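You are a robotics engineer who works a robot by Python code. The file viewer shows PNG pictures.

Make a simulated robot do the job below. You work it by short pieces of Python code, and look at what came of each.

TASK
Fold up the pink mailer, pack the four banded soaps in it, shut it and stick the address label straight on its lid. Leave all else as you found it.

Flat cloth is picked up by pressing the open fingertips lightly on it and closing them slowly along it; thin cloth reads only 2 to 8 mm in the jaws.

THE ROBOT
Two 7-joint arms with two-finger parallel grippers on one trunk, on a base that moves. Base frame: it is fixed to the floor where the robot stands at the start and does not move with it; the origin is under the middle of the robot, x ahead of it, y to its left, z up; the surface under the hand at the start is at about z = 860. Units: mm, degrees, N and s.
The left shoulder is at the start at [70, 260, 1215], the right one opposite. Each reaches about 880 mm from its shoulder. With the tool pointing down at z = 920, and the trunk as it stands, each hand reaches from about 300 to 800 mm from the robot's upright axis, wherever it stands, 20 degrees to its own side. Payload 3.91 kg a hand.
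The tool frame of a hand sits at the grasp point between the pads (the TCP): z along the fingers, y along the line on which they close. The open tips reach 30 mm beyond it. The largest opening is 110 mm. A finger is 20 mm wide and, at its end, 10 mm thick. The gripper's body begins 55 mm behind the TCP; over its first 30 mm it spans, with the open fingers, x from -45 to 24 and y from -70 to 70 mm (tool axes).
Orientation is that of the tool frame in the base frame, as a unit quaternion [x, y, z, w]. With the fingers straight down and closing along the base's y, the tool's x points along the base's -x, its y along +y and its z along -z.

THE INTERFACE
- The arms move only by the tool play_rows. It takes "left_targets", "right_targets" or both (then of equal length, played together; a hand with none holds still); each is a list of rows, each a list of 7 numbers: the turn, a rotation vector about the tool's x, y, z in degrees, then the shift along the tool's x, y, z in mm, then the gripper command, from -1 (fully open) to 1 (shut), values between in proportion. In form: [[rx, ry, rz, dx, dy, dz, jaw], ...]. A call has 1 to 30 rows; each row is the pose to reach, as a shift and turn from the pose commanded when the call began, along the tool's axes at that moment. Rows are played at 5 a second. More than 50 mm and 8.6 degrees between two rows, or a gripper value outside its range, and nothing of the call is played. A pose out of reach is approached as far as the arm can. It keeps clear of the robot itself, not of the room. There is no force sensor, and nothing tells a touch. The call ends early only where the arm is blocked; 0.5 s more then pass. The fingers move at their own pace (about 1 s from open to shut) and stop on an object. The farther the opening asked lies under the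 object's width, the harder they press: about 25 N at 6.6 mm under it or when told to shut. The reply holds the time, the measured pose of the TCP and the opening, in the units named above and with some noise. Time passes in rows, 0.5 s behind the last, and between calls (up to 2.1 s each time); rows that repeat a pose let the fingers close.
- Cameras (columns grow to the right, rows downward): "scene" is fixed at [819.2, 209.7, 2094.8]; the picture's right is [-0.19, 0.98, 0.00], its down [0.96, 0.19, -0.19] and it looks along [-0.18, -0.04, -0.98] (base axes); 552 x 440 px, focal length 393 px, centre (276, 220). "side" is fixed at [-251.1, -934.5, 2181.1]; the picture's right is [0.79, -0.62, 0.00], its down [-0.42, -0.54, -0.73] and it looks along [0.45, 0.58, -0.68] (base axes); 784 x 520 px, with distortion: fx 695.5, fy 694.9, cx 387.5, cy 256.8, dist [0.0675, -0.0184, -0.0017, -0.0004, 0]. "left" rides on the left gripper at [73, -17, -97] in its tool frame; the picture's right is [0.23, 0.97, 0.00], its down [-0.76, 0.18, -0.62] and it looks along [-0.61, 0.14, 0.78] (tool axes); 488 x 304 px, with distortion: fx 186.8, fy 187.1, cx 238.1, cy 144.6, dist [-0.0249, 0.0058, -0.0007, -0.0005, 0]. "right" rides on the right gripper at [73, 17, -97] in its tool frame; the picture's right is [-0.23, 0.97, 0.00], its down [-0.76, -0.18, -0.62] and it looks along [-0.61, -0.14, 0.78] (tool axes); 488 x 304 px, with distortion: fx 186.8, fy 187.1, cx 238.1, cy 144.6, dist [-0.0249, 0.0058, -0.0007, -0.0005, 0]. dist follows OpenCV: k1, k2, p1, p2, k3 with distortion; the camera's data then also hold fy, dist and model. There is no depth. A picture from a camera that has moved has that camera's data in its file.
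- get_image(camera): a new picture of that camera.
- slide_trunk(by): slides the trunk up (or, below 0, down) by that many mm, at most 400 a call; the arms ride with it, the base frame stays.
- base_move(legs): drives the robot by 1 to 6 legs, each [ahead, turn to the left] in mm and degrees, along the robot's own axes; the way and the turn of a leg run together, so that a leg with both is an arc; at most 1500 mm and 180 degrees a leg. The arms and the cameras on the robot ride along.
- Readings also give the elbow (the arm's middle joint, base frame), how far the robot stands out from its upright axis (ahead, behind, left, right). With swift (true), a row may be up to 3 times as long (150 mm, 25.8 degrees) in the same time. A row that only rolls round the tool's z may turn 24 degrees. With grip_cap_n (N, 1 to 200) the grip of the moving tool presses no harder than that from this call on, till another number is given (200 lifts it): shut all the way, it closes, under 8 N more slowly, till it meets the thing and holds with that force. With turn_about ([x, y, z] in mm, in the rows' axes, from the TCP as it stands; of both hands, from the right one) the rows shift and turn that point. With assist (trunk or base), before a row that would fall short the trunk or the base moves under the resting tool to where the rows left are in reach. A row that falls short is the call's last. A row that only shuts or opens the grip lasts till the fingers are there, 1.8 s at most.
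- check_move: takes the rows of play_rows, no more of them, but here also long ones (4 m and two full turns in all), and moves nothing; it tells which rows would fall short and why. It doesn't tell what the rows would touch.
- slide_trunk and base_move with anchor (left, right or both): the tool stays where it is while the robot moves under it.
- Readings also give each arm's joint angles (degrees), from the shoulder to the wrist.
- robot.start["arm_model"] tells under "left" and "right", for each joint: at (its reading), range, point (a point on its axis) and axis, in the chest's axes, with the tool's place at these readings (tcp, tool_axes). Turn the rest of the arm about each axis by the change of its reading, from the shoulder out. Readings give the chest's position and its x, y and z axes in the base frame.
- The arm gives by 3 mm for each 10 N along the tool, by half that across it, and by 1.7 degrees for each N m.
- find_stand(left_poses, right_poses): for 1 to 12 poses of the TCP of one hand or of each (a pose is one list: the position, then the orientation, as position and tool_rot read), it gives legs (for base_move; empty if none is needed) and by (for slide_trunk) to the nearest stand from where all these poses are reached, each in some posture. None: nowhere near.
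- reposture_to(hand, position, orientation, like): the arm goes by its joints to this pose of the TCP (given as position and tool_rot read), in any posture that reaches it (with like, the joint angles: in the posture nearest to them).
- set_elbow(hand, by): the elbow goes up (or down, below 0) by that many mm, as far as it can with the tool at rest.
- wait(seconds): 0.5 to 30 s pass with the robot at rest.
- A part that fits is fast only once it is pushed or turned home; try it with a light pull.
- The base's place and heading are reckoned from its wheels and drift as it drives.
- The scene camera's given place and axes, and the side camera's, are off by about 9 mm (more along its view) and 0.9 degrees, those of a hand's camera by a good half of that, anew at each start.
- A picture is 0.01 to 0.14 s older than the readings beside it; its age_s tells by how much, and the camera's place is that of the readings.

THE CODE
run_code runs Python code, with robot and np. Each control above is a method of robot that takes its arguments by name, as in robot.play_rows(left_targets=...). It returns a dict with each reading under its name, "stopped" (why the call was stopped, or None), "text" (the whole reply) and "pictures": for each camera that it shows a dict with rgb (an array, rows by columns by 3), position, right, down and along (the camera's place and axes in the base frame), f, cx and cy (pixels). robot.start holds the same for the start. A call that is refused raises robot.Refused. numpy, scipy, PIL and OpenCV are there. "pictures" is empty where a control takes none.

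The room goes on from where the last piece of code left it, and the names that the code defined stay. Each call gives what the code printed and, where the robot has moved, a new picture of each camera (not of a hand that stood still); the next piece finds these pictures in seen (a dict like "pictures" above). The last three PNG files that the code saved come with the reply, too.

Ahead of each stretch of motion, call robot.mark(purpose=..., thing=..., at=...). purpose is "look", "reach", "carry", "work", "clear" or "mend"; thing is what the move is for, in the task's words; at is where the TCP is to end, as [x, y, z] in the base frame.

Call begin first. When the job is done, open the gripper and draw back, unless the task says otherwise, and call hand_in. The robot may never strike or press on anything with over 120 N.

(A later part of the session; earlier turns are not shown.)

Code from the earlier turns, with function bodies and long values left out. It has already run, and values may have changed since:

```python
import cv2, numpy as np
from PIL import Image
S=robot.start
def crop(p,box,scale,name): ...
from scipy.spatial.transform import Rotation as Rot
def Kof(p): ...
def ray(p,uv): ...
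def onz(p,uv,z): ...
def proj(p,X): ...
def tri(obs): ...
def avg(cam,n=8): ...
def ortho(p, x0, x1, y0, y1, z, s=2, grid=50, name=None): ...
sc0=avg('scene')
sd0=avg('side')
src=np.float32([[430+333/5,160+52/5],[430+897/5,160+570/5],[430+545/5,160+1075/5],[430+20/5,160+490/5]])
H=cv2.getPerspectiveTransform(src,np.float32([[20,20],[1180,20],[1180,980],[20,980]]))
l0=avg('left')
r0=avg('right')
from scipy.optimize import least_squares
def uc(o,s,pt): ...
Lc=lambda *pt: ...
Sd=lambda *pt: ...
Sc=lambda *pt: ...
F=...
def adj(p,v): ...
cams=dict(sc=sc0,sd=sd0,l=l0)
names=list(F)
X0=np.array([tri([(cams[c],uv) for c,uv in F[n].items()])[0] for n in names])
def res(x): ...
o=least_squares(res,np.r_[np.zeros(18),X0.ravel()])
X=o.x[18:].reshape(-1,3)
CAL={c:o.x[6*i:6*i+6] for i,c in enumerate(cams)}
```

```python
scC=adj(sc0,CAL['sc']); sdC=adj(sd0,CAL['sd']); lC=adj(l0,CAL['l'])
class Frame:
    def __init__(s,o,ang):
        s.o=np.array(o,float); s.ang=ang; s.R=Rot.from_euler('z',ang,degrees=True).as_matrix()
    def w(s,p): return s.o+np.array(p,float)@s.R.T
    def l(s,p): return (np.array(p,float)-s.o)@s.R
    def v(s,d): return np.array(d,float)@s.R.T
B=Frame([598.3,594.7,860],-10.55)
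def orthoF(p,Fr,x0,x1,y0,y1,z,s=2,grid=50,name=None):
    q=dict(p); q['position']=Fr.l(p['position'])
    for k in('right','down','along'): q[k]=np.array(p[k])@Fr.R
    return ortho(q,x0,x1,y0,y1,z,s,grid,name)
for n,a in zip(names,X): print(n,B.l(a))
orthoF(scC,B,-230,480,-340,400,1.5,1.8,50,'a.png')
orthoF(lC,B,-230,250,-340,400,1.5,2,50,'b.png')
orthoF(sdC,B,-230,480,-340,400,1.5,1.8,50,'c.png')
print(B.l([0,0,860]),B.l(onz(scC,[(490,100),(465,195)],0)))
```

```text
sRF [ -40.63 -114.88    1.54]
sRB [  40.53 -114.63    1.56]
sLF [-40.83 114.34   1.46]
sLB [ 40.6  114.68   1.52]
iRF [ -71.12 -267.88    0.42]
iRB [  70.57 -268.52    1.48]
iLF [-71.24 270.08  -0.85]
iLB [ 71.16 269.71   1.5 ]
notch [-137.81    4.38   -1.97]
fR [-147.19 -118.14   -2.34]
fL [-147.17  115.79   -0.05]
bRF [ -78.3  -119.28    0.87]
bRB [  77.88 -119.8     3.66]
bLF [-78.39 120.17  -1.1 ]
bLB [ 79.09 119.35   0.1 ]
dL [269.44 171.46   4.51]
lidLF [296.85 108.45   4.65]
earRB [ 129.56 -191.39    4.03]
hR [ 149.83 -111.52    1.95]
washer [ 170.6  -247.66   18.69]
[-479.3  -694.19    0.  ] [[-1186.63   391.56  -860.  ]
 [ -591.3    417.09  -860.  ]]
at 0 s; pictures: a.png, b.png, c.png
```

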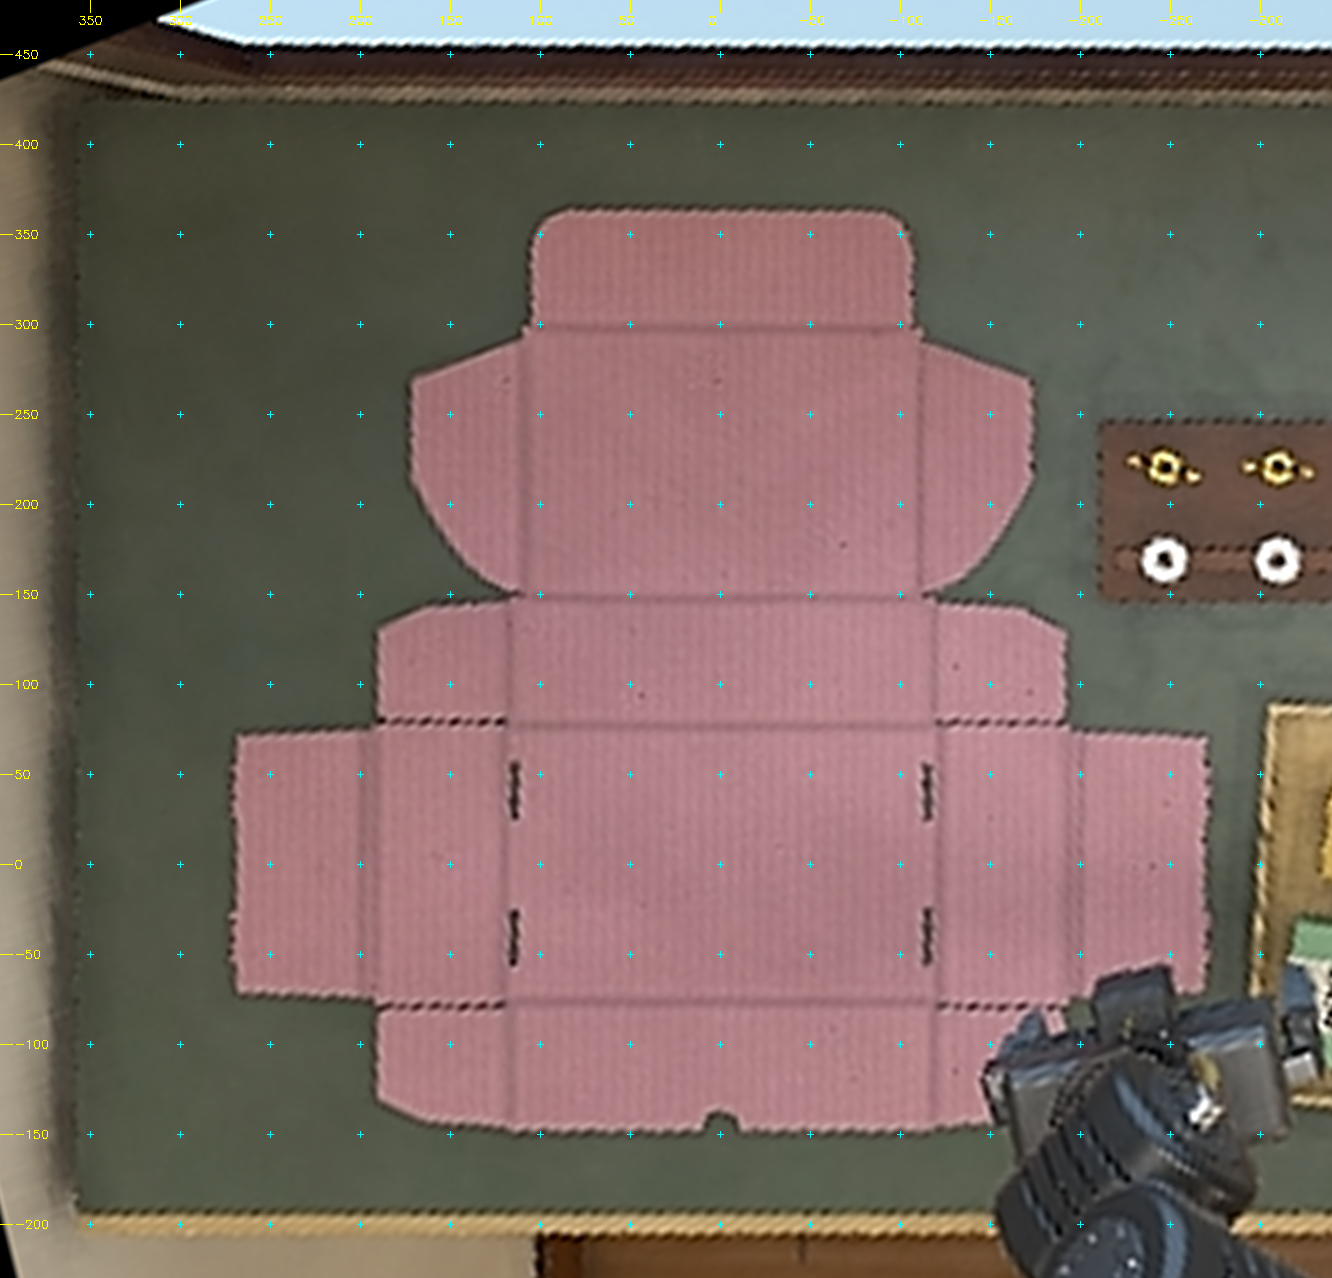

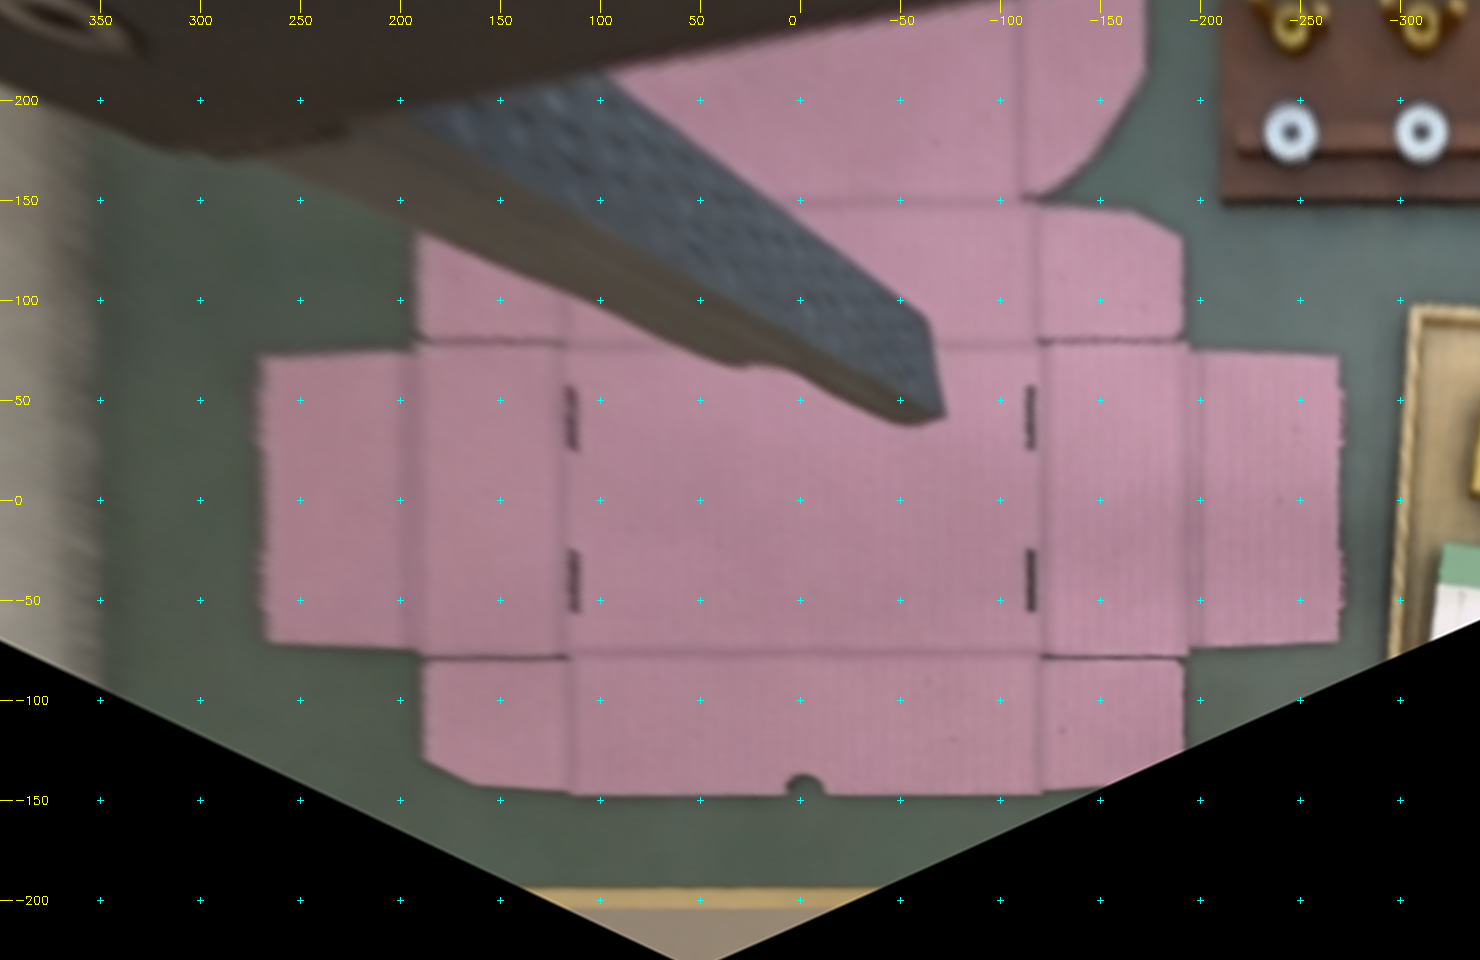

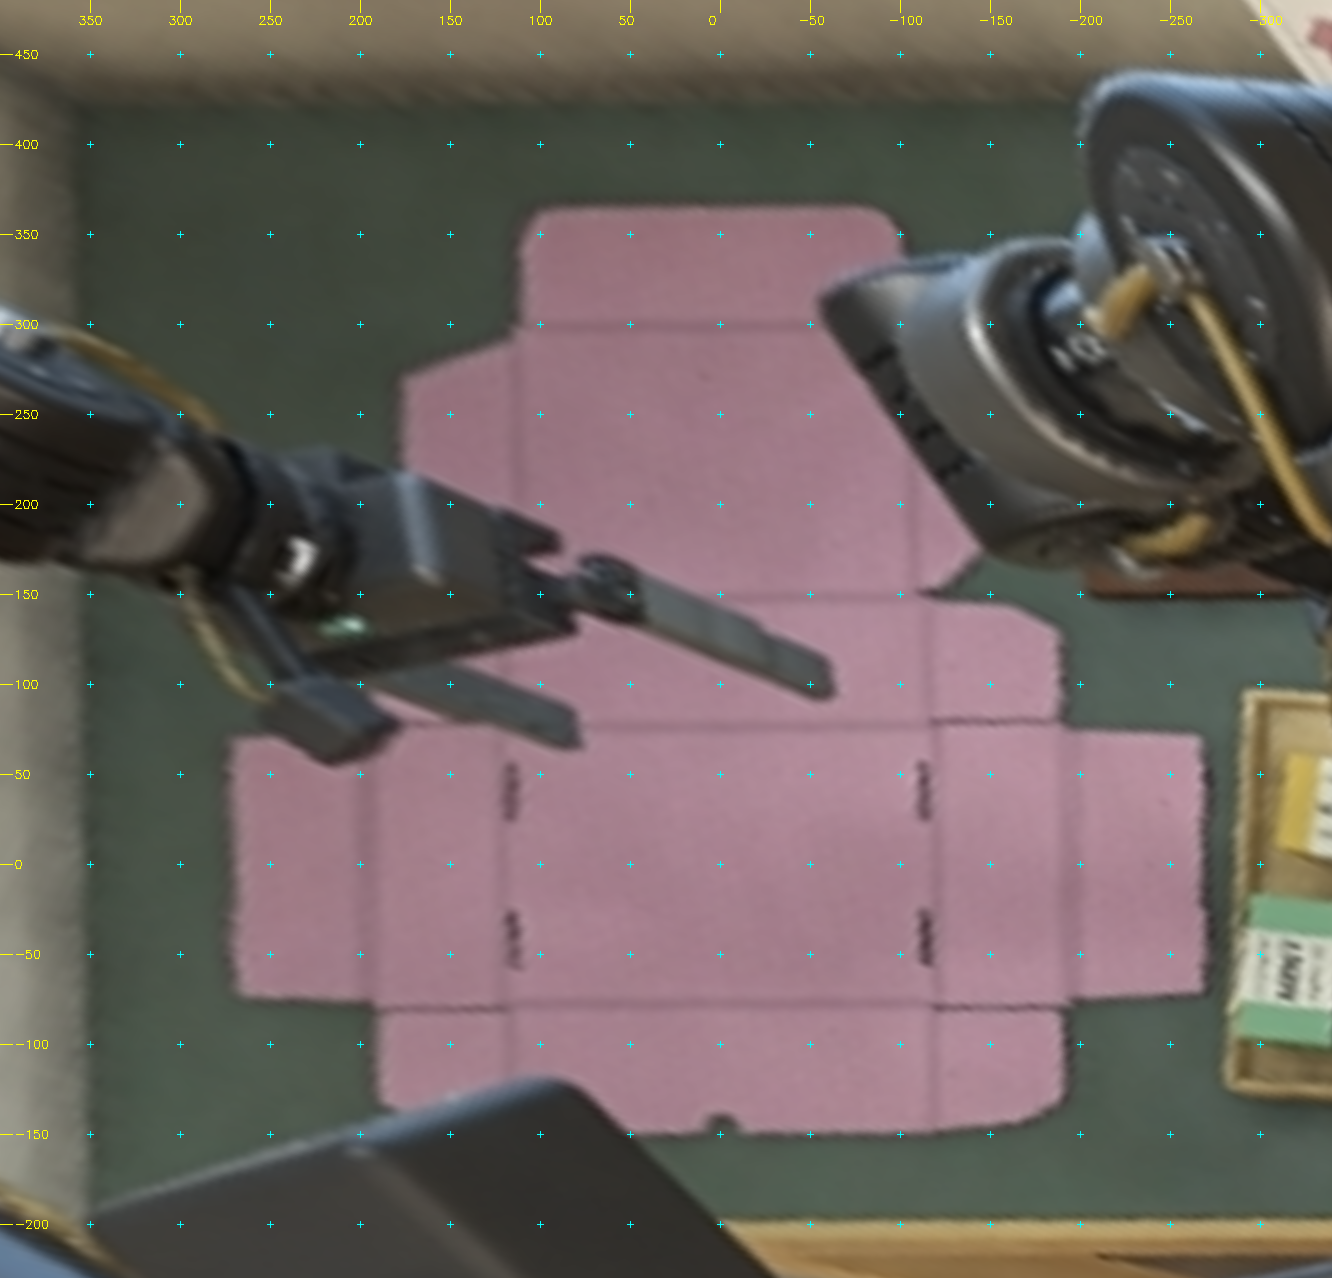

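```python
AM=S['arm_model']
def rotm(a,t):
    a=np.asarray(a,float); K=np.array([[0,-a[2],a[1]],[a[2],0,-a[0]],[-a[1],a[0],0]])
    return np.eye(3)+np.sin(t)*K+(1-np.cos(t))*K@K
ARM={}
for h in AM:
    m=AM[h]; ax=np.array(m['axis']); ax/=np.linalg.norm(ax,axis=1,keepdims=True)
    ARM[h]=dict(q0=np.array(m['at']),lim=np.array(m['range']),pt=np.array(m['point']),ax=ax,tcp=np.array(m['tcp']),R=np.array(m['tool_axes']).T)
def fk(h,q):
    m=ARM[h]; R=np.eye(3); t=np.zeros(3); pts=[];axs=[]
    for i in range(7):
        p=R@m['pt'][i]+t; a=R@m['ax'][i]; pts.append(p); axs.append(a)
        Q=rotm(a,np.radians(q[i]-m['q0'][i])); R=Q@R; t=Q@(t-p)+p
    return R@m['tcp']+t,R@m['R'],np.array(pts),np.array(axs)
for h in ARM:
    p,R,pts,axs=fk(h,np.zeros(7)); print(h,p,R,pts,axs,sep='\n')
print(B.l(onz(scC,[Sc(875,140),Sc(925,0)],0)),B.l(onz(scC,[Sc(915,160),Sc(968,0)],80)))
crop(r0,(60,60,440,240),3.5,'a.png')
crop(sd0,(285,50,365,200),8,'b.png')
crop(sc0,(130,60,260,190),8,'c.png')
```

```text
left
[  69.98  260.01 -877.81]
[[-1.  0.  0.]
 [ 0.  1.  0.]
 [-0.  0. -1.]]
[[  69.8   187.6     0.1 ]
 [  69.79  260.      0.11]
 [  69.9   260.01 -113.43]
 [ 100.97  260.04 -378.24]
 [  70.06  260.   -610.33]
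 [  69.97  260.01 -687.81]
 [  70.    260.01 -742.81]]
[[ 0. -1. -0.]
 [ 1. -0.  0.]
 [-0. -0.  1.]
 [-0. -1. -0.]
 [ 1. -0.  0.]
 [-0. -1. -0.]
 [-0. -0.  1.]]
right
[  70.1  -260.38 -877.84]
[[-1.  0.  0.]
 [ 0.  1. -0.]
 [-0. -0. -1.]]
[[  69.8  -188.      0.1 ]
 [  69.81 -260.3     0.09]
 [  69.81 -260.33 -113.43]
 [ 100.91 -260.32 -378.22]
 [  69.89 -260.33 -610.28]
 [  69.92 -260.36 -687.84]
 [  70.01 -260.36 -742.84]]
[[ 0. -1. -0.]
 [-1.  0. -0.]
 [ 0. -0. -1.]
 [-0. -1.  0.]
 [-1.  0. -0.]
 [-0. -1. -0.]
 [ 0. -0. -1.]]
[[-556.29  373.   -860.  ]
 [-701.13  377.74 -860.  ]] [[-519.43  383.57 -780.  ]
 [-677.24  385.86 -780.  ]]
at 0 s; pictures: a.png, b.png, c.png
```

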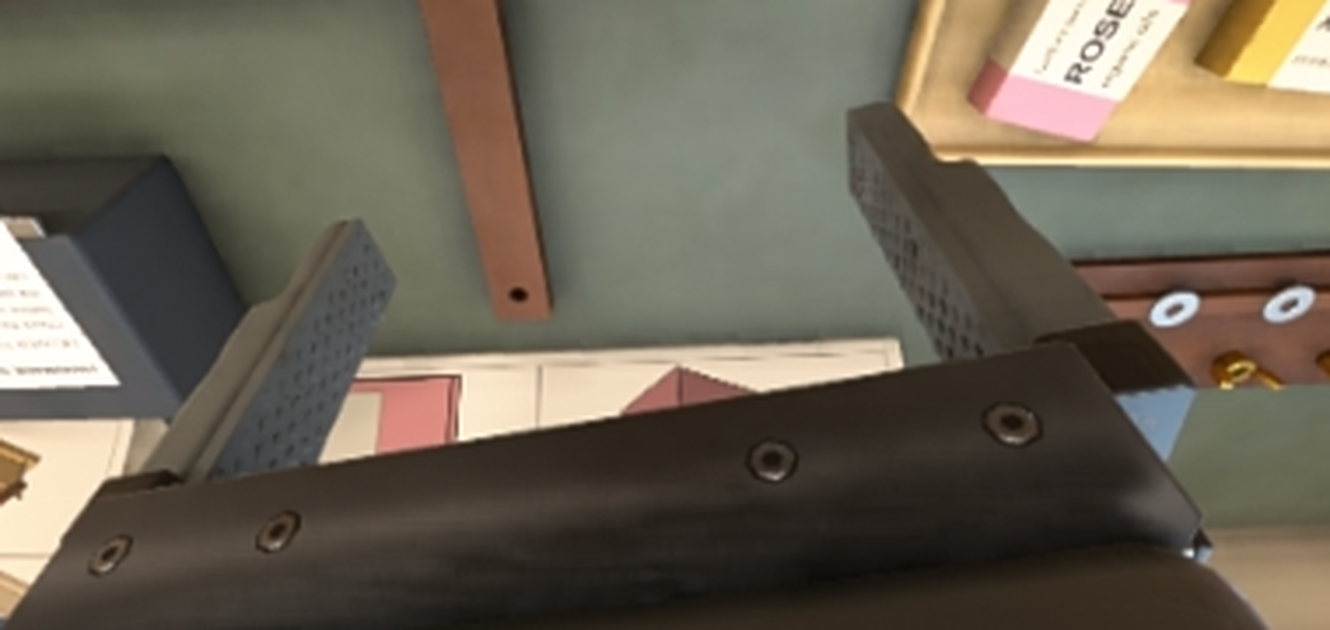

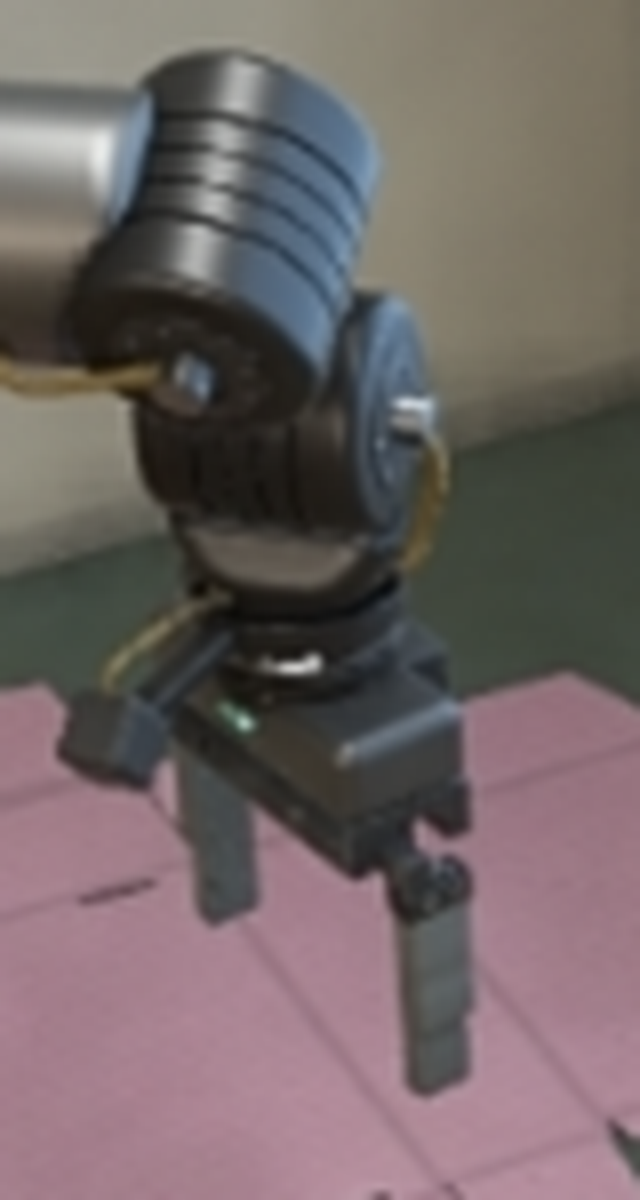

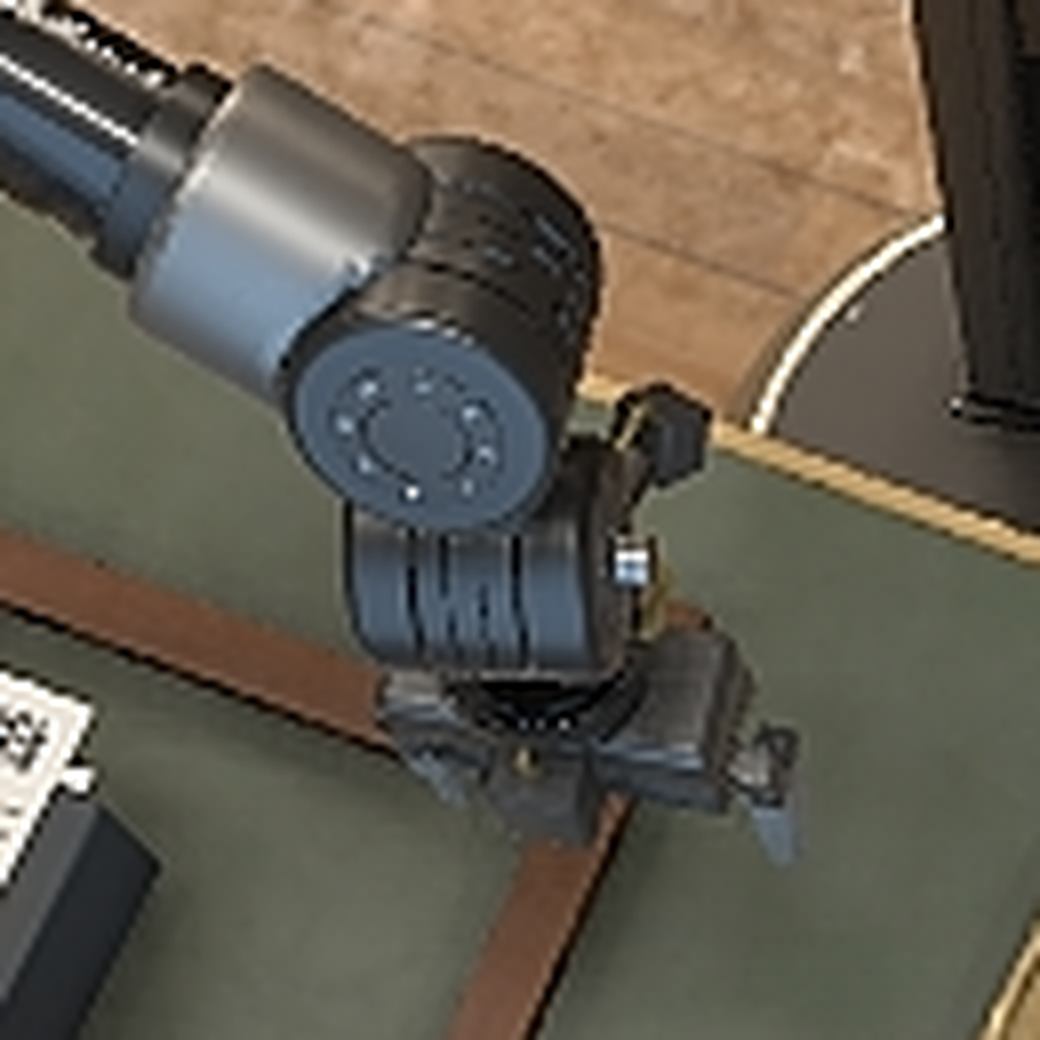

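```python
def toolcam(p,pos,quat):
    R=Rot.from_quat(quat).as_matrix(); q=dict(p); q['position']=(np.array(p['position'])-pos)@R
    for k in('right','down','along'): q[k]=np.array(p[k])@R
    return q
def planeview(p,o,u,v,w,h,s):
    U,V=np.meshgrid(np.arange(0,w,1/s),np.arange(0,h,1/s))
    Xs=np.array(o,float)+U.reshape(-1,1)*np.array(u)+V.reshape(-1,1)*np.array(v)
    uv=proj(p,Xs).astype(np.float32)
    return np.ascontiguousarray(cv2.remap(p['rgb'],uv[:,0].reshape(U.shape),uv[:,1].reshape(U.shape),cv2.INTER_CUBIC))
ims=[]
for h,p in(('right',r0),('left',l0)):
    t=toolcam(p,S[h+'_position'],S[h+'_tool_rot']); print(t['position'],t['along'])
    im=planeview(t,[10,-90,45],[0,1,0],[0,0,-1],180,100,7)
    im=np.clip(im.astype(float)*1.6,0,255).astype(np.uint8)
    for y in range(-80,90,10):
        for z in range(-50,45,10): cv2.drawMarker(im,((y+90)*7,(45-z)*7),(0,255,255) if (z!=30) else (255,0,0),cv2.MARKER_CROSS,5,1)
    ims.append(im)
Image.fromarray(ims[0]).save('a.png');Image.fromarray(ims[1]).save('b.png')
```

```text
[ 73.67  16.85 -97.6 ] [-0.61 -0.14  0.78]
[ 71.83 -16.46 -97.3 ] [-0.61  0.14  0.78]
at 0 s; pictures: a.png, b.png
```

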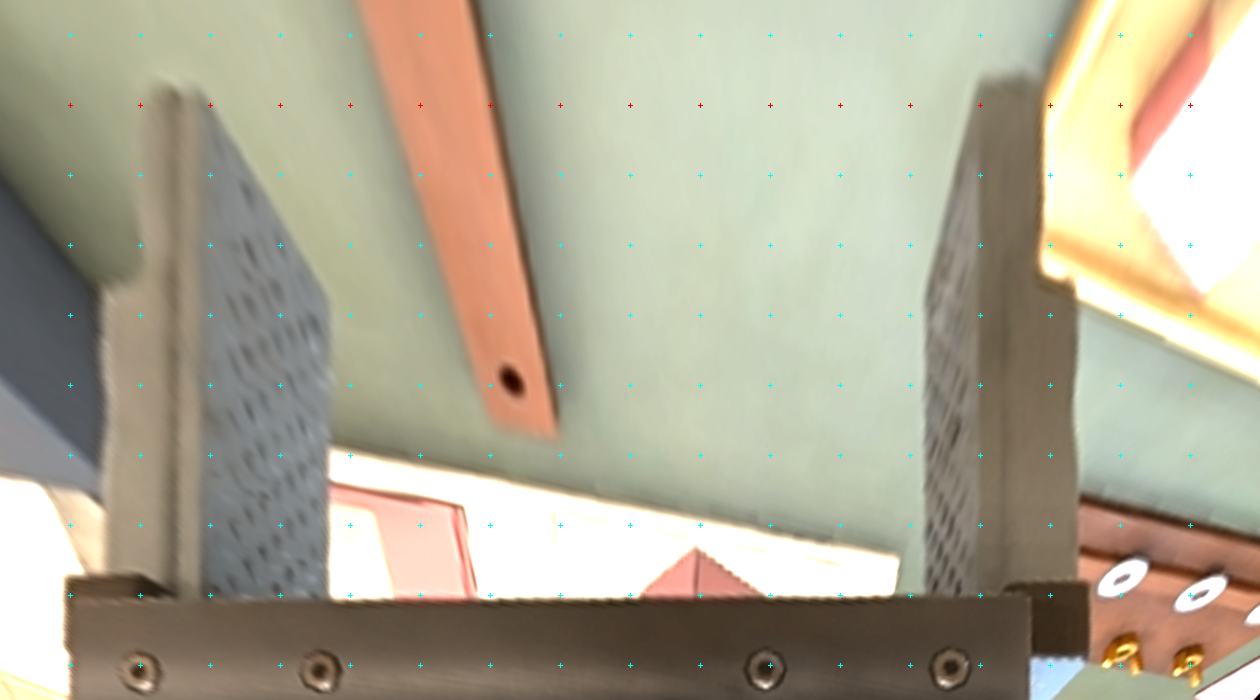

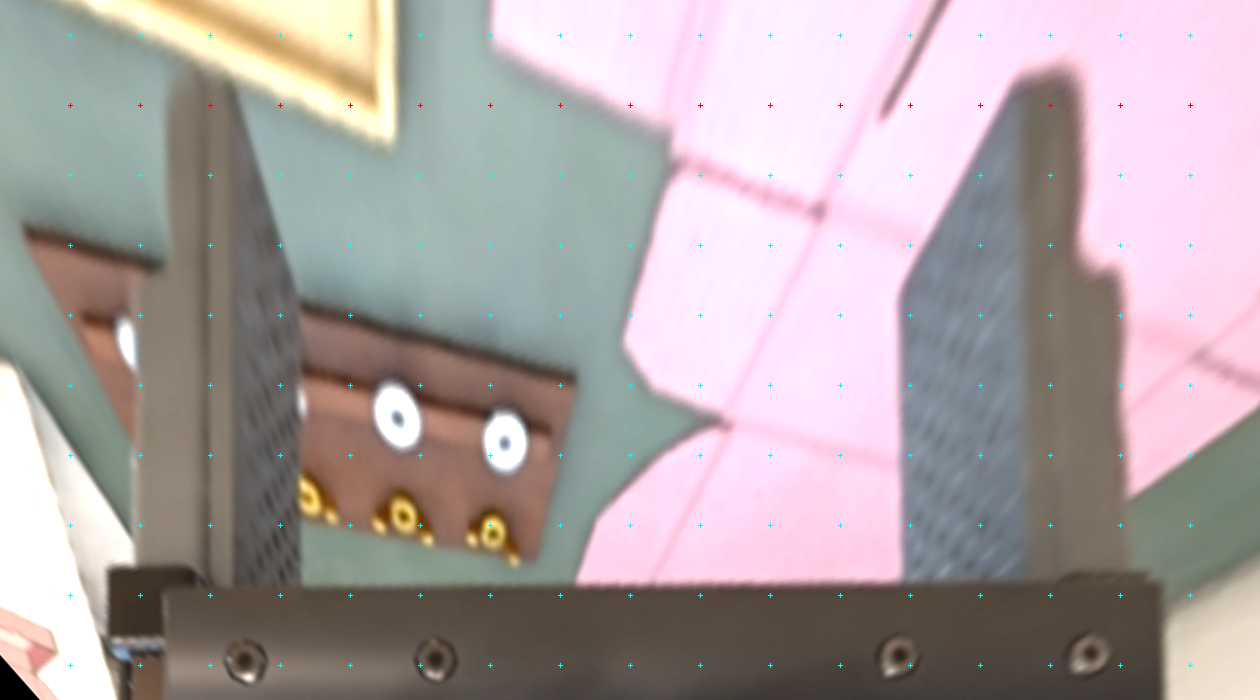

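```python
def nrm(v): v=np.array(v,float); return v/np.linalg.norm(v)
def ori(yaw=0,lean=0,toward=0):
    """tool down; yaw 0: camera toward -x, tool y along +y. lean: the hand leans by that angle toward the azimuth 'toward'"""
    R0=np.diag([-1.,1,-1]); R=rotm([0,0,1],np.radians(yaw))@R0
    a=np.radians(toward)
    return rotm([-np.sin(a),np.cos(a),0],np.radians(lean))@R
def ik(h,p,R,q,it=60,pull=0.0,qp=None):
    m=ARM[h]; q=np.array(q,float); lo,hi=m['lim'].T; mid=(lo+hi)/2; rg=(hi-lo)/2
    for k in range(it):
        pp,RR,pts,axs=fk(h,q)
        e=np.r_[(p-pp)/300,Rot.from_matrix(R@RR.T).as_rotvec()]
        J=np.r_[np.cross(axs,pp-pts).T/300,axs.T]
        n=np.linalg.norm(e)
        if n<1e-4 and pull==0: break
        if n>0.4: e*=0.4/n
        W=np.ones(7)
        for _ in range(2):
            Jw=J*W; Ji=Jw.T@np.linalg.inv(Jw@Jw.T+1e-4*np.eye(6))
            dq=Ji@e
            if pull and k<it-6:
                g=-((q-mid)/rg)**7*pull
                dq+=W*(g-Ji@(Jw@g))
            qq=q+np.degrees(dq); bad=((qq>hi)|(qq<lo))&(W>0)
            if not bad.any(): break
            W[bad]=0; q=np.where(bad,np.clip(qq,lo,hi),q)
        q=np.clip(q+np.degrees(dq),lo,hi)
    pp,RR,pts,axs=fk(h,q)
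    err=np.linalg.norm(p-pp)+5*np.degrees(Rot.from_matrix(R@RR.T).magnitude())
    return q,err,pts
def best_ik(h,p,R,n=4,seed=0):
    m=ARM[h]; lo,hi=m['lim'].T; out=[]
    for q7 in(-120,0,120):
      for q in (m['q0'],[70,40,-70,70,-50,30,0],[90,50,-90,80,-70,20,0]):
        q=np.array(q,float); q[6]=q7
        q,e,pts=ik(h,p,R,q,40,0.15)
        if e<1: out.append((np.minimum(q-lo,hi-q).min(),q,pts))
    return max(out,key=lambda o:o[0]) if out else None
KEY={'left':[('hold',(10,50,32),ori(0)),('holdlean',(-30,50,30),ori(0,25,180)),('side',(0,217,30),ori(0)),('side2',(0,210,80),ori(0,20,90)),('earB',(77,170,70),ori(0)),('earB90',(77,170,70),ori(-90)),('roll',(0,100,40),ori(0)),('lidfl',(77,150,215),ori(-90))],
'right':[('front',(-93,-50,30),ori(90)),('front2',(-40,-50,100),ori(90,25,180)),('earB',(105,-136,30),ori(0)),('earH',(115,-117,50),ori(0,40,0)),('earH2',(30,-117,50),ori(0,45,180)),('side',(0,-217,30),ori(0)),('hold',(10,-50,32),ori(0)),('soap',(-30,-450,35),ori(0)),('lidfl',(77,-150,215),ori(90))]}
def test_stand(x,y,hd,z,keys=KEY):
    C=Frame([x,y,z-860],hd)
    for h in keys:
        for n,p,R in keys[h]:
            o=best_ik(h,C.l(p),C.R.T@R)
            if o is None: print(h,n,'--')
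            else: print(h,n,'m%.0f'%o[0],np.round(o[1]).astype(int),'elbow',np.round(C.w(o[2][3])).astype(int))
import time;t=time.time()
for st in[(-480,-200,10,1214),(-480,-250,20,1300)]:
    print(st);test_stand(*st)
print(time.time()-t)
```

```text
(-480, -200, 10, 1214)
left hold m13 [  95   20 -110   96  -71    2  155] elbow [-115  234  374]
left holdlean m0 [ 80  29 -94 123 -84 -36 172] elbow [-150  284  294]
left side m14 [  96   39 -113   92  -70    4  133] elbow [-188  336  374]
left side2 m18 [  97   47 -108   90  -66   22  125] elbow [-227  369  381]
left earB m13 [ 100   25 -116   75  -71   14  131] elbow [-133  262  401]
left earB90 m15 [ 101   25 -118   76  -69   15   42] elbow [-133  260  406]
left roll m13 [  97   27 -112   99  -71    3  151] elbow [-139  274  383]
left lidfl m12 [ 119   20 -125   78  -72   32   44] elbow [-154  230  516]
right front m9 [  96  -14 -110   93  -68    5  117] elbow [ -34 -262  380]
right front2 m3 [ 110  -20 -114  100  -73   -6  129] elbow [ -69 -233  460]
right earB m6 [  89   -1 -104   62  -78    6  164] elbow [  -1 -341  343]
right earH --
right earH2 m5 [  40    5  -64  109  -14 -110   84] elbow [-113 -406   74]
right side m7 [ 104    9 -124  107  -56    4 -165] elbow [   5 -414  426]
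right hold m7 [ 103  -16 -127   77  -52   21 -164] elbow [ -42 -256  416]
right soap --
right lidfl m17 [ 120    1 -118   82  -67   33   91] elbow [ -39 -365  529]
(-480, -250, 20, 1300)
left hold m15 [  83   10 -109   73  -69   -1  134] elbow [-165  181  383]
left holdlean m23 [ 72  27 -97 104 -61 -40 138] elbow [-239  266  326]
left side m17 [  83   24 -110   64  -67    4  112] elbow [-214  258  387]
left side2 m20 [  87   28 -110   61  -64   27  106] elbow [-231  281  411]
left earB m14 [  86    6 -116   39  -70   17  107] elbow [-154  161  401]
left earB90 m17 [  87    6 -119   41  -67   20   20] elbow [-153  162  407]
left roll m16 [  84   16 -109   76  -68    0  131] elbow [-183  217  393]
left lidfl m13 [ 105    8 -124   57  -71   30   30] elbow [-165  168  523]
right front m12 [  83  -11 -111   83  -69   -5  114] elbow [ -19 -255  381]
right front2 m5 [  96  -18 -119   92  -75  -14  131] elbow [ -43 -218  462]
right earB m6 [ 77   5 -95  57 -78  -8 162] elbow [  22 -347  350]
right earH --
right earH2 m11 [  38    9  -65  100  -31 -104  111] elbow [ -88 -417  149]
right side m9 [  91   14 -125  103  -56   -6 -163] elbow [  48 -404  429]
right hold m9 [  92  -12 -130   70  -51   14 -163] elbow [ -18 -248  430]
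right soap m1 [  89  -20  126  127   60  -21 -171] elbow [ -21 -246  418]
right lidfl m17 [ 109    9 -117   88  -67   20   99] elbow [  24 -374  553]
7.8718461990356445
at 0 s; pictures: none, as the robot has not moved
```

```python
t=time.time()
for st in[(-440,-290,20,1330),(-430,-300,12,1350),(-420,-330,20,1380)]:
    print(st);test_stand(*st)
print(time.time()-t)
crop(sd0,(60,200,460,520),3,'a.png')
crop(sc0,(170,0,400,180),5,'b.png')
print(B.l(onz(sdC,[(372,432),(385,500)],860)))
```

```text
(-440, -290, 20, 1330)
left hold m16 [  79   18 -108   80  -68   -7  132] elbow [-156  186  391]
left holdlean m30 [ 66  35 -98 108 -54 -42 128] elbow [-250  262  335]
left side m19 [  79   31 -108   67  -65    0  108] elbow [-209  251  397]
left side2 m21 [  83   35 -109   63  -63   25  101] elbow [-224  269  423]
left earB m16 [  84   16 -112   51  -68   10  108] elbow [-145  179  418]
left earB90 m19 [  85   16 -115   52  -65   12   20] elbow [-144  178  424]
left roll m17 [  80   24 -108   82  -67   -5  128] elbow [-178  219  401]
left lidfl m14 [ 103   18 -121   68  -70   21   31] elbow [-154  187  540]
right front m5 [  75  -18 -109   72  -72   -9  112] elbow [ -19 -258  372]
right front2 m2 [  34  -10  -66   91    6 -113  -11] elbow [-113 -345  175]
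right earB m5 [ 71  -1 -89  52 -79 -16 162] elbow [  37 -353  345]
right earH --
right earH2 m12 [  41    4  -78   93  -21 -103  113] elbow [ -50 -420  186]
right side m14 [  86    6 -124  100  -57   -9 -158] elbow [  74 -396  427]
right hold m4 [  85  -19 -129   61  -54   13 -163] elbow [ -11 -253  423]
right soap m1 [  77   45 -118  128  -65  -29 -171] elbow [  60 -649  393]
right lidfl m18 [ 106    3 -115   88  -66   17  105] elbow [  58 -375  561]
(-430, -300, 12, 1350)
left hold m18 [  75   32 -106   90  -66  -13  135] elbow [-135  206  395]
left holdlean m31 [ 51  48 -83 113 -53 -49 121] elbow [-258  268  318]
left side m22 [  75   46 -105   77  -62   -4  109] elbow [-199  269  408]
left side2 m23 [  79   50 -106   73  -61   20  103] elbow [-218  288  433]
left earB m18 [  81   33 -109   66  -66    3  113] elbow [-133  216  431]
left earB90 m20 [  83   33 -112   67  -64    4   24] elbow [-131  215  437]
left roll m19 [  76   38 -106   91  -65  -11  130] elbow [-161  237  407]
left lidfl m14 [ 103   34 -119   82  -70   14   35] elbow [-140  222  549]
right front --
right front2 m5 [  35  -18  -75   80   18 -106  -21] elbow [-134 -352  210]
right earB m3 [ 67 -20 -79  19 -74 -25 136] elbow [ -29 -317  360]
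right earH --
right earH2 m17 [ 43  -6 -85  81 -22 -96 116] elbow [ -69 -420  220]
right side m9 [  85   -6 -127   89  -53   -4 -163] elbow [  41 -400  437]
right hold --
right soap m0 [  86   27 -134  121  -50  -25 -172] elbow [  61 -617  443]
right lidfl m13 [ 102  -10 -113   75  -68   17   98] elbow [  28 -374  552]
(-420, -330, 20, 1380)
left hold m20 [  72   23 -105   76  -64  -11  123] elbow [-164  167  402]
left holdlean m41 [ 55  42 -90 103 -43 -42 109] elbow [-289  237  344]
left side m23 [  73   32 -106   58  -61    1   98] elbow [-205  213  411]
left side2 m22 [  77   34 -110   52  -62   28   92] elbow [-207  224  438]
left earB m19 [  77   18 -110   43  -65    8   99] elbow [-139  147  430]
left earB90 m22 [  79   18 -114   45  -62   11   12] elbow [-138  147  435]
left roll m20 [  73   28 -106   76  -64   -9  118] elbow [-185  195  413]
left lidfl m15 [  97   23 -118   68  -69   16   26] elbow [-150  177  552]
right front --
right front2 m6 [  36  -17  -79   75   34 -104  -27] elbow [-111 -349  238]
right earB m11 [ 64 -12 -83  31 -73 -23 147] elbow [   8 -338  365]
right earH --
right earH2 m19 [ 43  -3 -89  79 -10 -96 113] elbow [ -43 -416  243]
right side m12 [  80   -1 -126   89  -54   -9 -160] elbow [  69 -392  436]
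right hold m0 [ 44 -23 -34  36 -56 -79 115] elbow [ -82 -311  291]
right soap m3 [  71   36 -120  121  -61  -33 -169] elbow [  86 -634  402]
right lidfl m18 [  99   -4 -115   81  -66   13  105] elbow [  67 -373  564]
12.687030553817749
[[ -200.23  -891.94     0.  ]
 [ -246.55 -1043.62     0.  ]]
at 0 s; pictures: a.png, b.png
```

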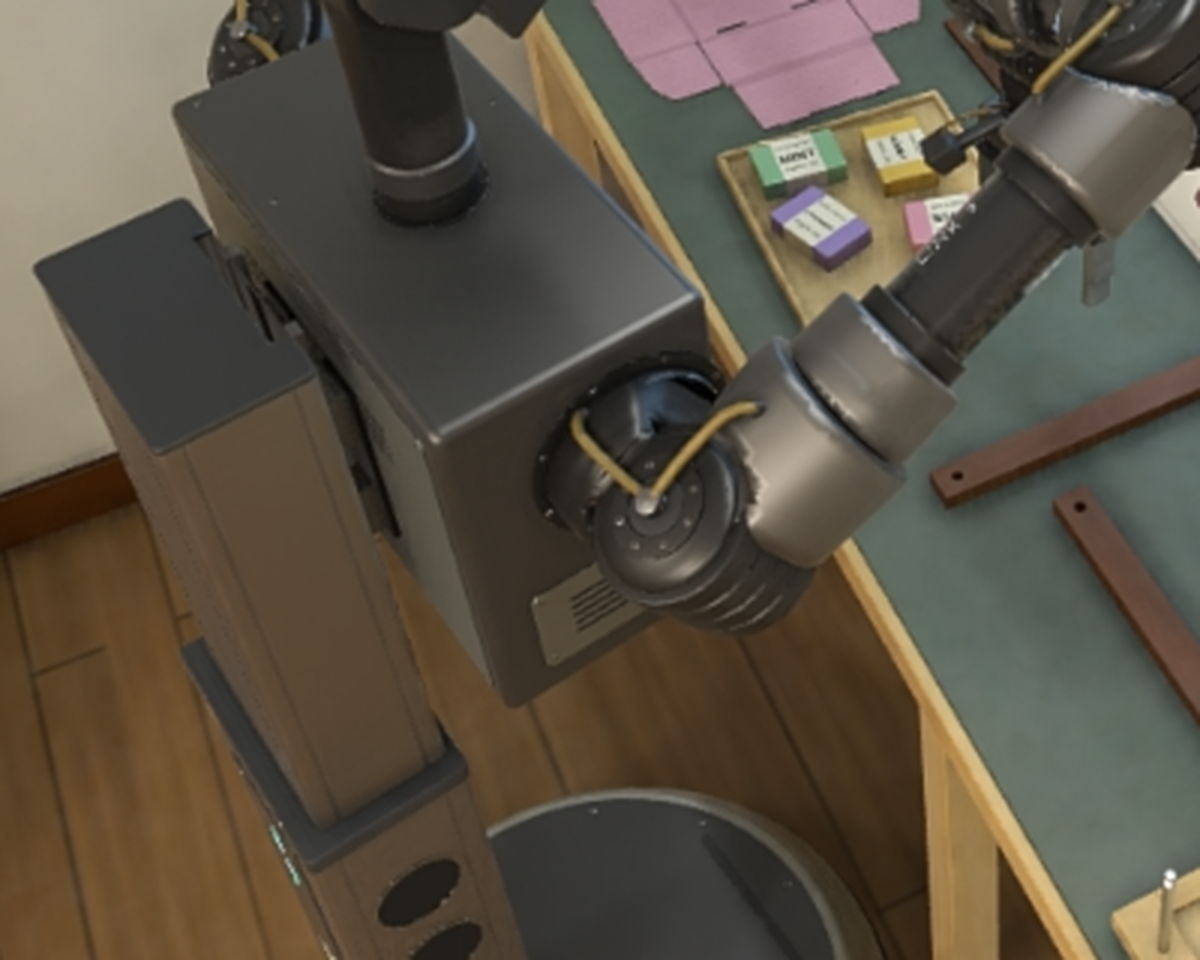

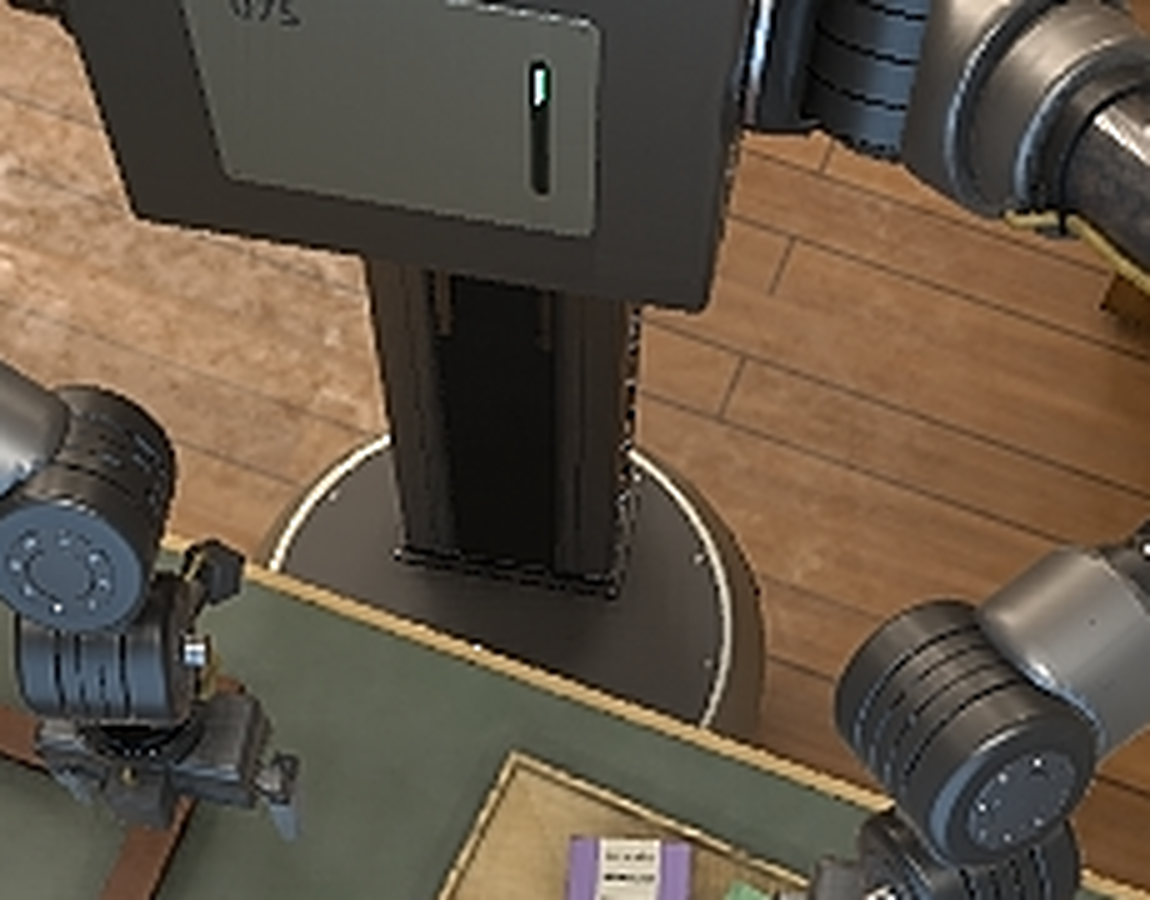

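```python
KEY2={'left':[k for k in KEY['left'] if k[0] in('hold','side','side2','earB','roll')],'right':[k for k in KEY['right'] if k[0] not in('earH','earH2','lidfl')]}
KEY2['right'][-1]=('soap',(-30,-450,35),ori(90))
KEY2['right'].append(('place',(30,45,40),ori(90)))
def quick(x,y,hd,z):
    C=Frame([x,y,z-860],hd); out=[]; ey=0
    for h in KEY2:
        lo,hi=ARM[h]['lim'].T
        for n,p,R in KEY2[h]:
            b=-99
            for q7 in((120,) if h=='left' else (130,-150)):
                q,e,pts=ik(h,C.l(p),C.R.T@R,[85,15,-110,80,-68,0,q7],30,0.15)
                mg=np.minimum(q-lo,hi-q)[:6].min() if e<1 else -e
                b=max(b,mg)
            out.append(b)
            if h=='left': ey=max(ey,C.w(pts[3])[1])
    return np.round(out).astype(int),int(ey)
print([k[0] for h in KEY2 for k in KEY2[h]])
for z in(1300,1370):
  for x,y,hd in[(-470,-250,25),(-470,-250,32),(-440,-250,30),(-440,-290,30),(-440,-290,37),(-410,-290,35),(-410,-330,35),(-440,-220,30)]:
    print(x,y,hd,z,*quick(x,y,hd,z))
```

```text
['hold', 'side', 'side2', 'earB', 'roll', 'front', 'front2', 'earB', 'side', 'hold', 'soap', 'place']
-470 -250 25 1300 [14 16 18 15 15 16  8 11 22 19 12  1] 263
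-470 -250 32 1300 [ 14  15  19 -60  14  16   9  17  19  25   8  16] 202
-440 -250 30 1300 [14 16 18 14 15 15  8 21 18 24  4 13] 265
-440 -290 30 1300 [15 16 17 15 15 15  6 19 20 19  4  2] 216
-440 -290 37 1300 [ 14  16  11 -99  15  15   8  23  18  23   0  16] 158
-410 -290 35 1300 [15 16 17 14 15 15  6 25 17 22 -9 13] 217
-410 -330 35 1300 [15 16 19  4 16 14  3 24 18 19 -4  2] 166
-440 -220 30 1300 [14 16 19 13 14 16  9 22 18 23  5 16] 296
-470 -250 25 1370 [17 20 20  2 17 16  7  9 23 16 23  4] 233
-470 -250 32 1370 [ 11  16  12 -99  17  17   8  12  26  21  19  12] 174
-440 -250 30 1370 [16 20 20  7 17 16  7 14 24 23 16  9] 238
-440 -290 30 1370 [17 20 22 -8 18 15  6 13 25 17 16  4] 178
-440 -290 37 1370 [ 12   1  -4 -99  17  16   7  18  23  24  13  13] 135
-410 -290 35 1370 [17 20 21 -1 17 15  5 21 21 23 10  9] 181
-410 -330 35 1370 [ 18  21   7 -99  18  14   4  19  22  17  11   4] 140
-440 -220 30 1370 [15 19 21 10 16 16  7 15 24 24 16 16] 273
at 0 s; pictures: none, as the robot has not moved
```

```python
g=robot.get_image(camera='left'); print(g.keys(), g['text'])
for i in range(4):
    g=robot.get_image(camera='left'); print(g['pictures']['left']['position'],g['pictures']['left']['along'],g.get('left_position'))
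print(B.l(onz(scC,[(411,57),(430,82),(405,20)],0)))
STAND=Frame([-450,-250,0],30)   # in box frame
for h,p,R in(('left',(-40,70,200),ori(0,8,180)),('right',(-110,-100,200),ori(90))):
    pr=STAND.l(p); Rr=STAND.R.T@R
    q,e,pts=ik(h,pr-[0,0,1330-860],Rr,ARM[h]['q0'] if h=='left' else [85,15,-110,80,-68,0,120],60,0.15)
    print(h,pr,q,e,pts[3],np.hypot(*pts[3][:2]))
```

```text
dict_keys(['stopped', 'text', 'taken', 'pictures']) taken
[ 462.4  323.1 1205.7] [ 0.61  0.14 -0.78] None
[ 462.4  323.1 1205.7] [ 0.61  0.14 -0.78] None
[ 462.4  323.1 1205.7] [ 0.61  0.14 -0.78] None
[ 462.4  323.1 1205.7] [ 0.61  0.14 -0.78] None
[[-1282.82  -114.91  -860.  ]
 [-1169.5     37.04  -860.  ]
 [-1504.47  -223.83  -860.  ]]
left [515.07  72.13 200.  ] [ 100.86   12.21 -108.31  102.24  -68.12    0.16  149.68] 2.5517918623527393e-13 [440.9  311.25  61.57] 539.6888197646023
right [369.45 -40.1  200.  ] [ 105.98    1.78 -110.34  123.26  -64.9     2.95  149.24] 1.612000451596346e-13 [ 437.14 -243.06   94.17] 500.17382580127196
at 0 s; pictures: none, as the robot has not moved
```

```python
from scipy.spatial.transform import Slerp
CMD={'left':[np.array([533.9,339.4,1107.7]),ori(0),-1.0],'right':[np.array([482.3,-61.9,1045.1]),ori(0),-1.0]}
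LAST=dict(S)
def jaw(gap): return float(np.clip(1-2*gap/110,-1,1))
def mkrows(h,poses):
    p0,R0,_=CMD[h]
    return [[*map(float,np.degrees(Rot.from_matrix(R0.T@R).as_rotvec())),*map(float,R0.T@(p-p0)),float(j)] for p,R,j in poses]
def meas(h,r=None):
    r=r or LAST
    return np.array(r[h+'_position']),Rot.from_quat(r[h+'_tool_rot']).as_matrix()
def report(r,hs=('left','right')):
    print('t',r['time'],'stopped',r['stopped'],'chest z',r['chest position'][2])
    for h in hs:
        p,R=meas(h,r)
        print(h,'box',B.l(p),'err',(p-CMD[h][0])@B.R,'rot',np.degrees(Rot.from_matrix(R@CMD[h][1].T).as_rotvec())@B.R,'gap',r[h+'_finger_gap'],'\n    q',r[h+'_joint angles'],'elbow',np.round(B.l(r[h+'_elbow'])))
def play(left=None,right=None,check=False,quiet=False,**kw):
    """poses in the base frame: lists of (p,R,jaw)"""
    global LAST
    T={h:list(v) for h,v in(('left',left),('right',right)) if v}
    n=max(map(len,T.values()))
    for h in T: T[h]+=[T[h][-1]]*(n-len(T[h]))
    if check:
        idx=list(range(n)) if n<=30 else sorted(set(np.linspace(0,n-1,30).round().astype(int)))
        r=robot.check_move(**{h+'_targets':mkrows(h,[T[h][i] for i in idx]) for h in T}); print(r['text']); return r
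    k=int(np.ceil(n/30)); m=int(np.ceil(n/k))
    for a in range(0,n,m):
        r=robot.play_rows(**{h+'_targets':mkrows(h,T[h][a:a+m]) for h in T},**kw); LAST=r
        for h in T: CMD[h]=list(T[h][a:a+m][-1])
        if r['stopped'] or 'short' in r['text']:
            print('!!',r['text']); break
    if not quiet: report(r)
    return r
def ease(n): s=np.arange(1,n+1)/n; return 0.5*s+0.5*(3*s*s-2*s**3)
def seg(a,b,v=35,w=6.5,n=None,lin=False):
    rv=Rot.from_matrix(b[1]@a[1].T).as_rotvec()
    n=n or max(1,int(np.ceil(max(np.linalg.norm(b[0]-a[0])/v,np.degrees(np.linalg.norm(rv))/w))))
    ss=np.arange(1,n+1)/n if lin else ease(n)
    return [(a[0]+(b[0]-a[0])*s,Rot.from_rotvec(rv*s).as_matrix()@a[1],a[2]+(b[2]-a[2])*s) for s in ss]
robot.mark(purpose='reach',thing='pink mailer',at=[515,72,1060])
r=robot.slide_trunk(by=116); LAST=r; print(r['text'])
dz=r['chest position'][2]-S['chest position'][2]
for h in CMD: CMD[h][0]=CMD[h][0]+[0,0,116]
report(r)
n=16
Lr=seg(CMD['left'],(np.array([515,72,1070.]),STAND.R.T@ori(0,8,180),-1),n=n)
Rr=[(CMD['right'][0]+(np.array([369,-40,1070.])-CMD['right'][0])*s,ori(-300*s),-1+(jaw(70)+1)*s) for s in ease(n)]
play(Lr,Rr,check=True)
```

```text
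time: 2.0
left_position: [534.3, 340.5, 1223.3]
left_tool_rot: [-0.001, 1.0, 0.0, 0.0]
left_finger_gap: 110.0
left_joint angles: [124.1, 39.1, -116.6, 96.0, -83.6, 25.2, 142.2]
left_elbow: [335.7, 477.5, 1493.3]
right_position: [483.3, -60.5, 1160.3]
right_tool_rot: [-0.001, 1.0, 0.0, 0.0]
right_finger_gap: 109.9
right_joint angles: [121.1, 6.4, -116.9, 104.8, -60.0, 24.2, -172.5]
right_elbow: [402.4, -273.0, 1512.4]
trunk travel left (down, up): [-841.0, 99.0]
robot x, y, heading: [-1.3, -3.2, 0.2]
stands out: [588.0, 284.0, 559.0, 345.0]
chest position: [0.7, 0.7, 1330.4]
chest axes: [[1.0, 0.0, -0.0006], [0.0, 1.0, -0.0003], [0.0006, 0.0003, 1.0]]
t 2.0 stopped None chest z 1330.4
left box [ -16.38 -261.62  363.3 ] err [ 0.19  1.15 -0.4 ] rot [0.   0.   0.11] gap 110.0 
    q [124.1, 39.1, -116.6, 96.0, -83.6, 25.2, 142.2] elbow [-237. -163.  633.]
right box [   6.91 -665.18  300.3 ] err [ 0.73  1.56 -0.8 ] rot [0.   0.   0.11] gap 109.9 
    q [121.1, 6.4, -116.9, 104.8, -60.0, 24.2, -172.5] elbow [ -34. -889.  652.]
right hand would fall short: row 10, 11, 12, 13, 14, 15, 16 (row 10: joint 3, 7 at its end (1 is at the shoulder); short by 4.0 mm and 142.0 degrees; another posture of the arm reaches the last pose; with assist the robot looks for a place from which the rows are in reach)
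at 2 s; pictures: scene, right, left, side
```

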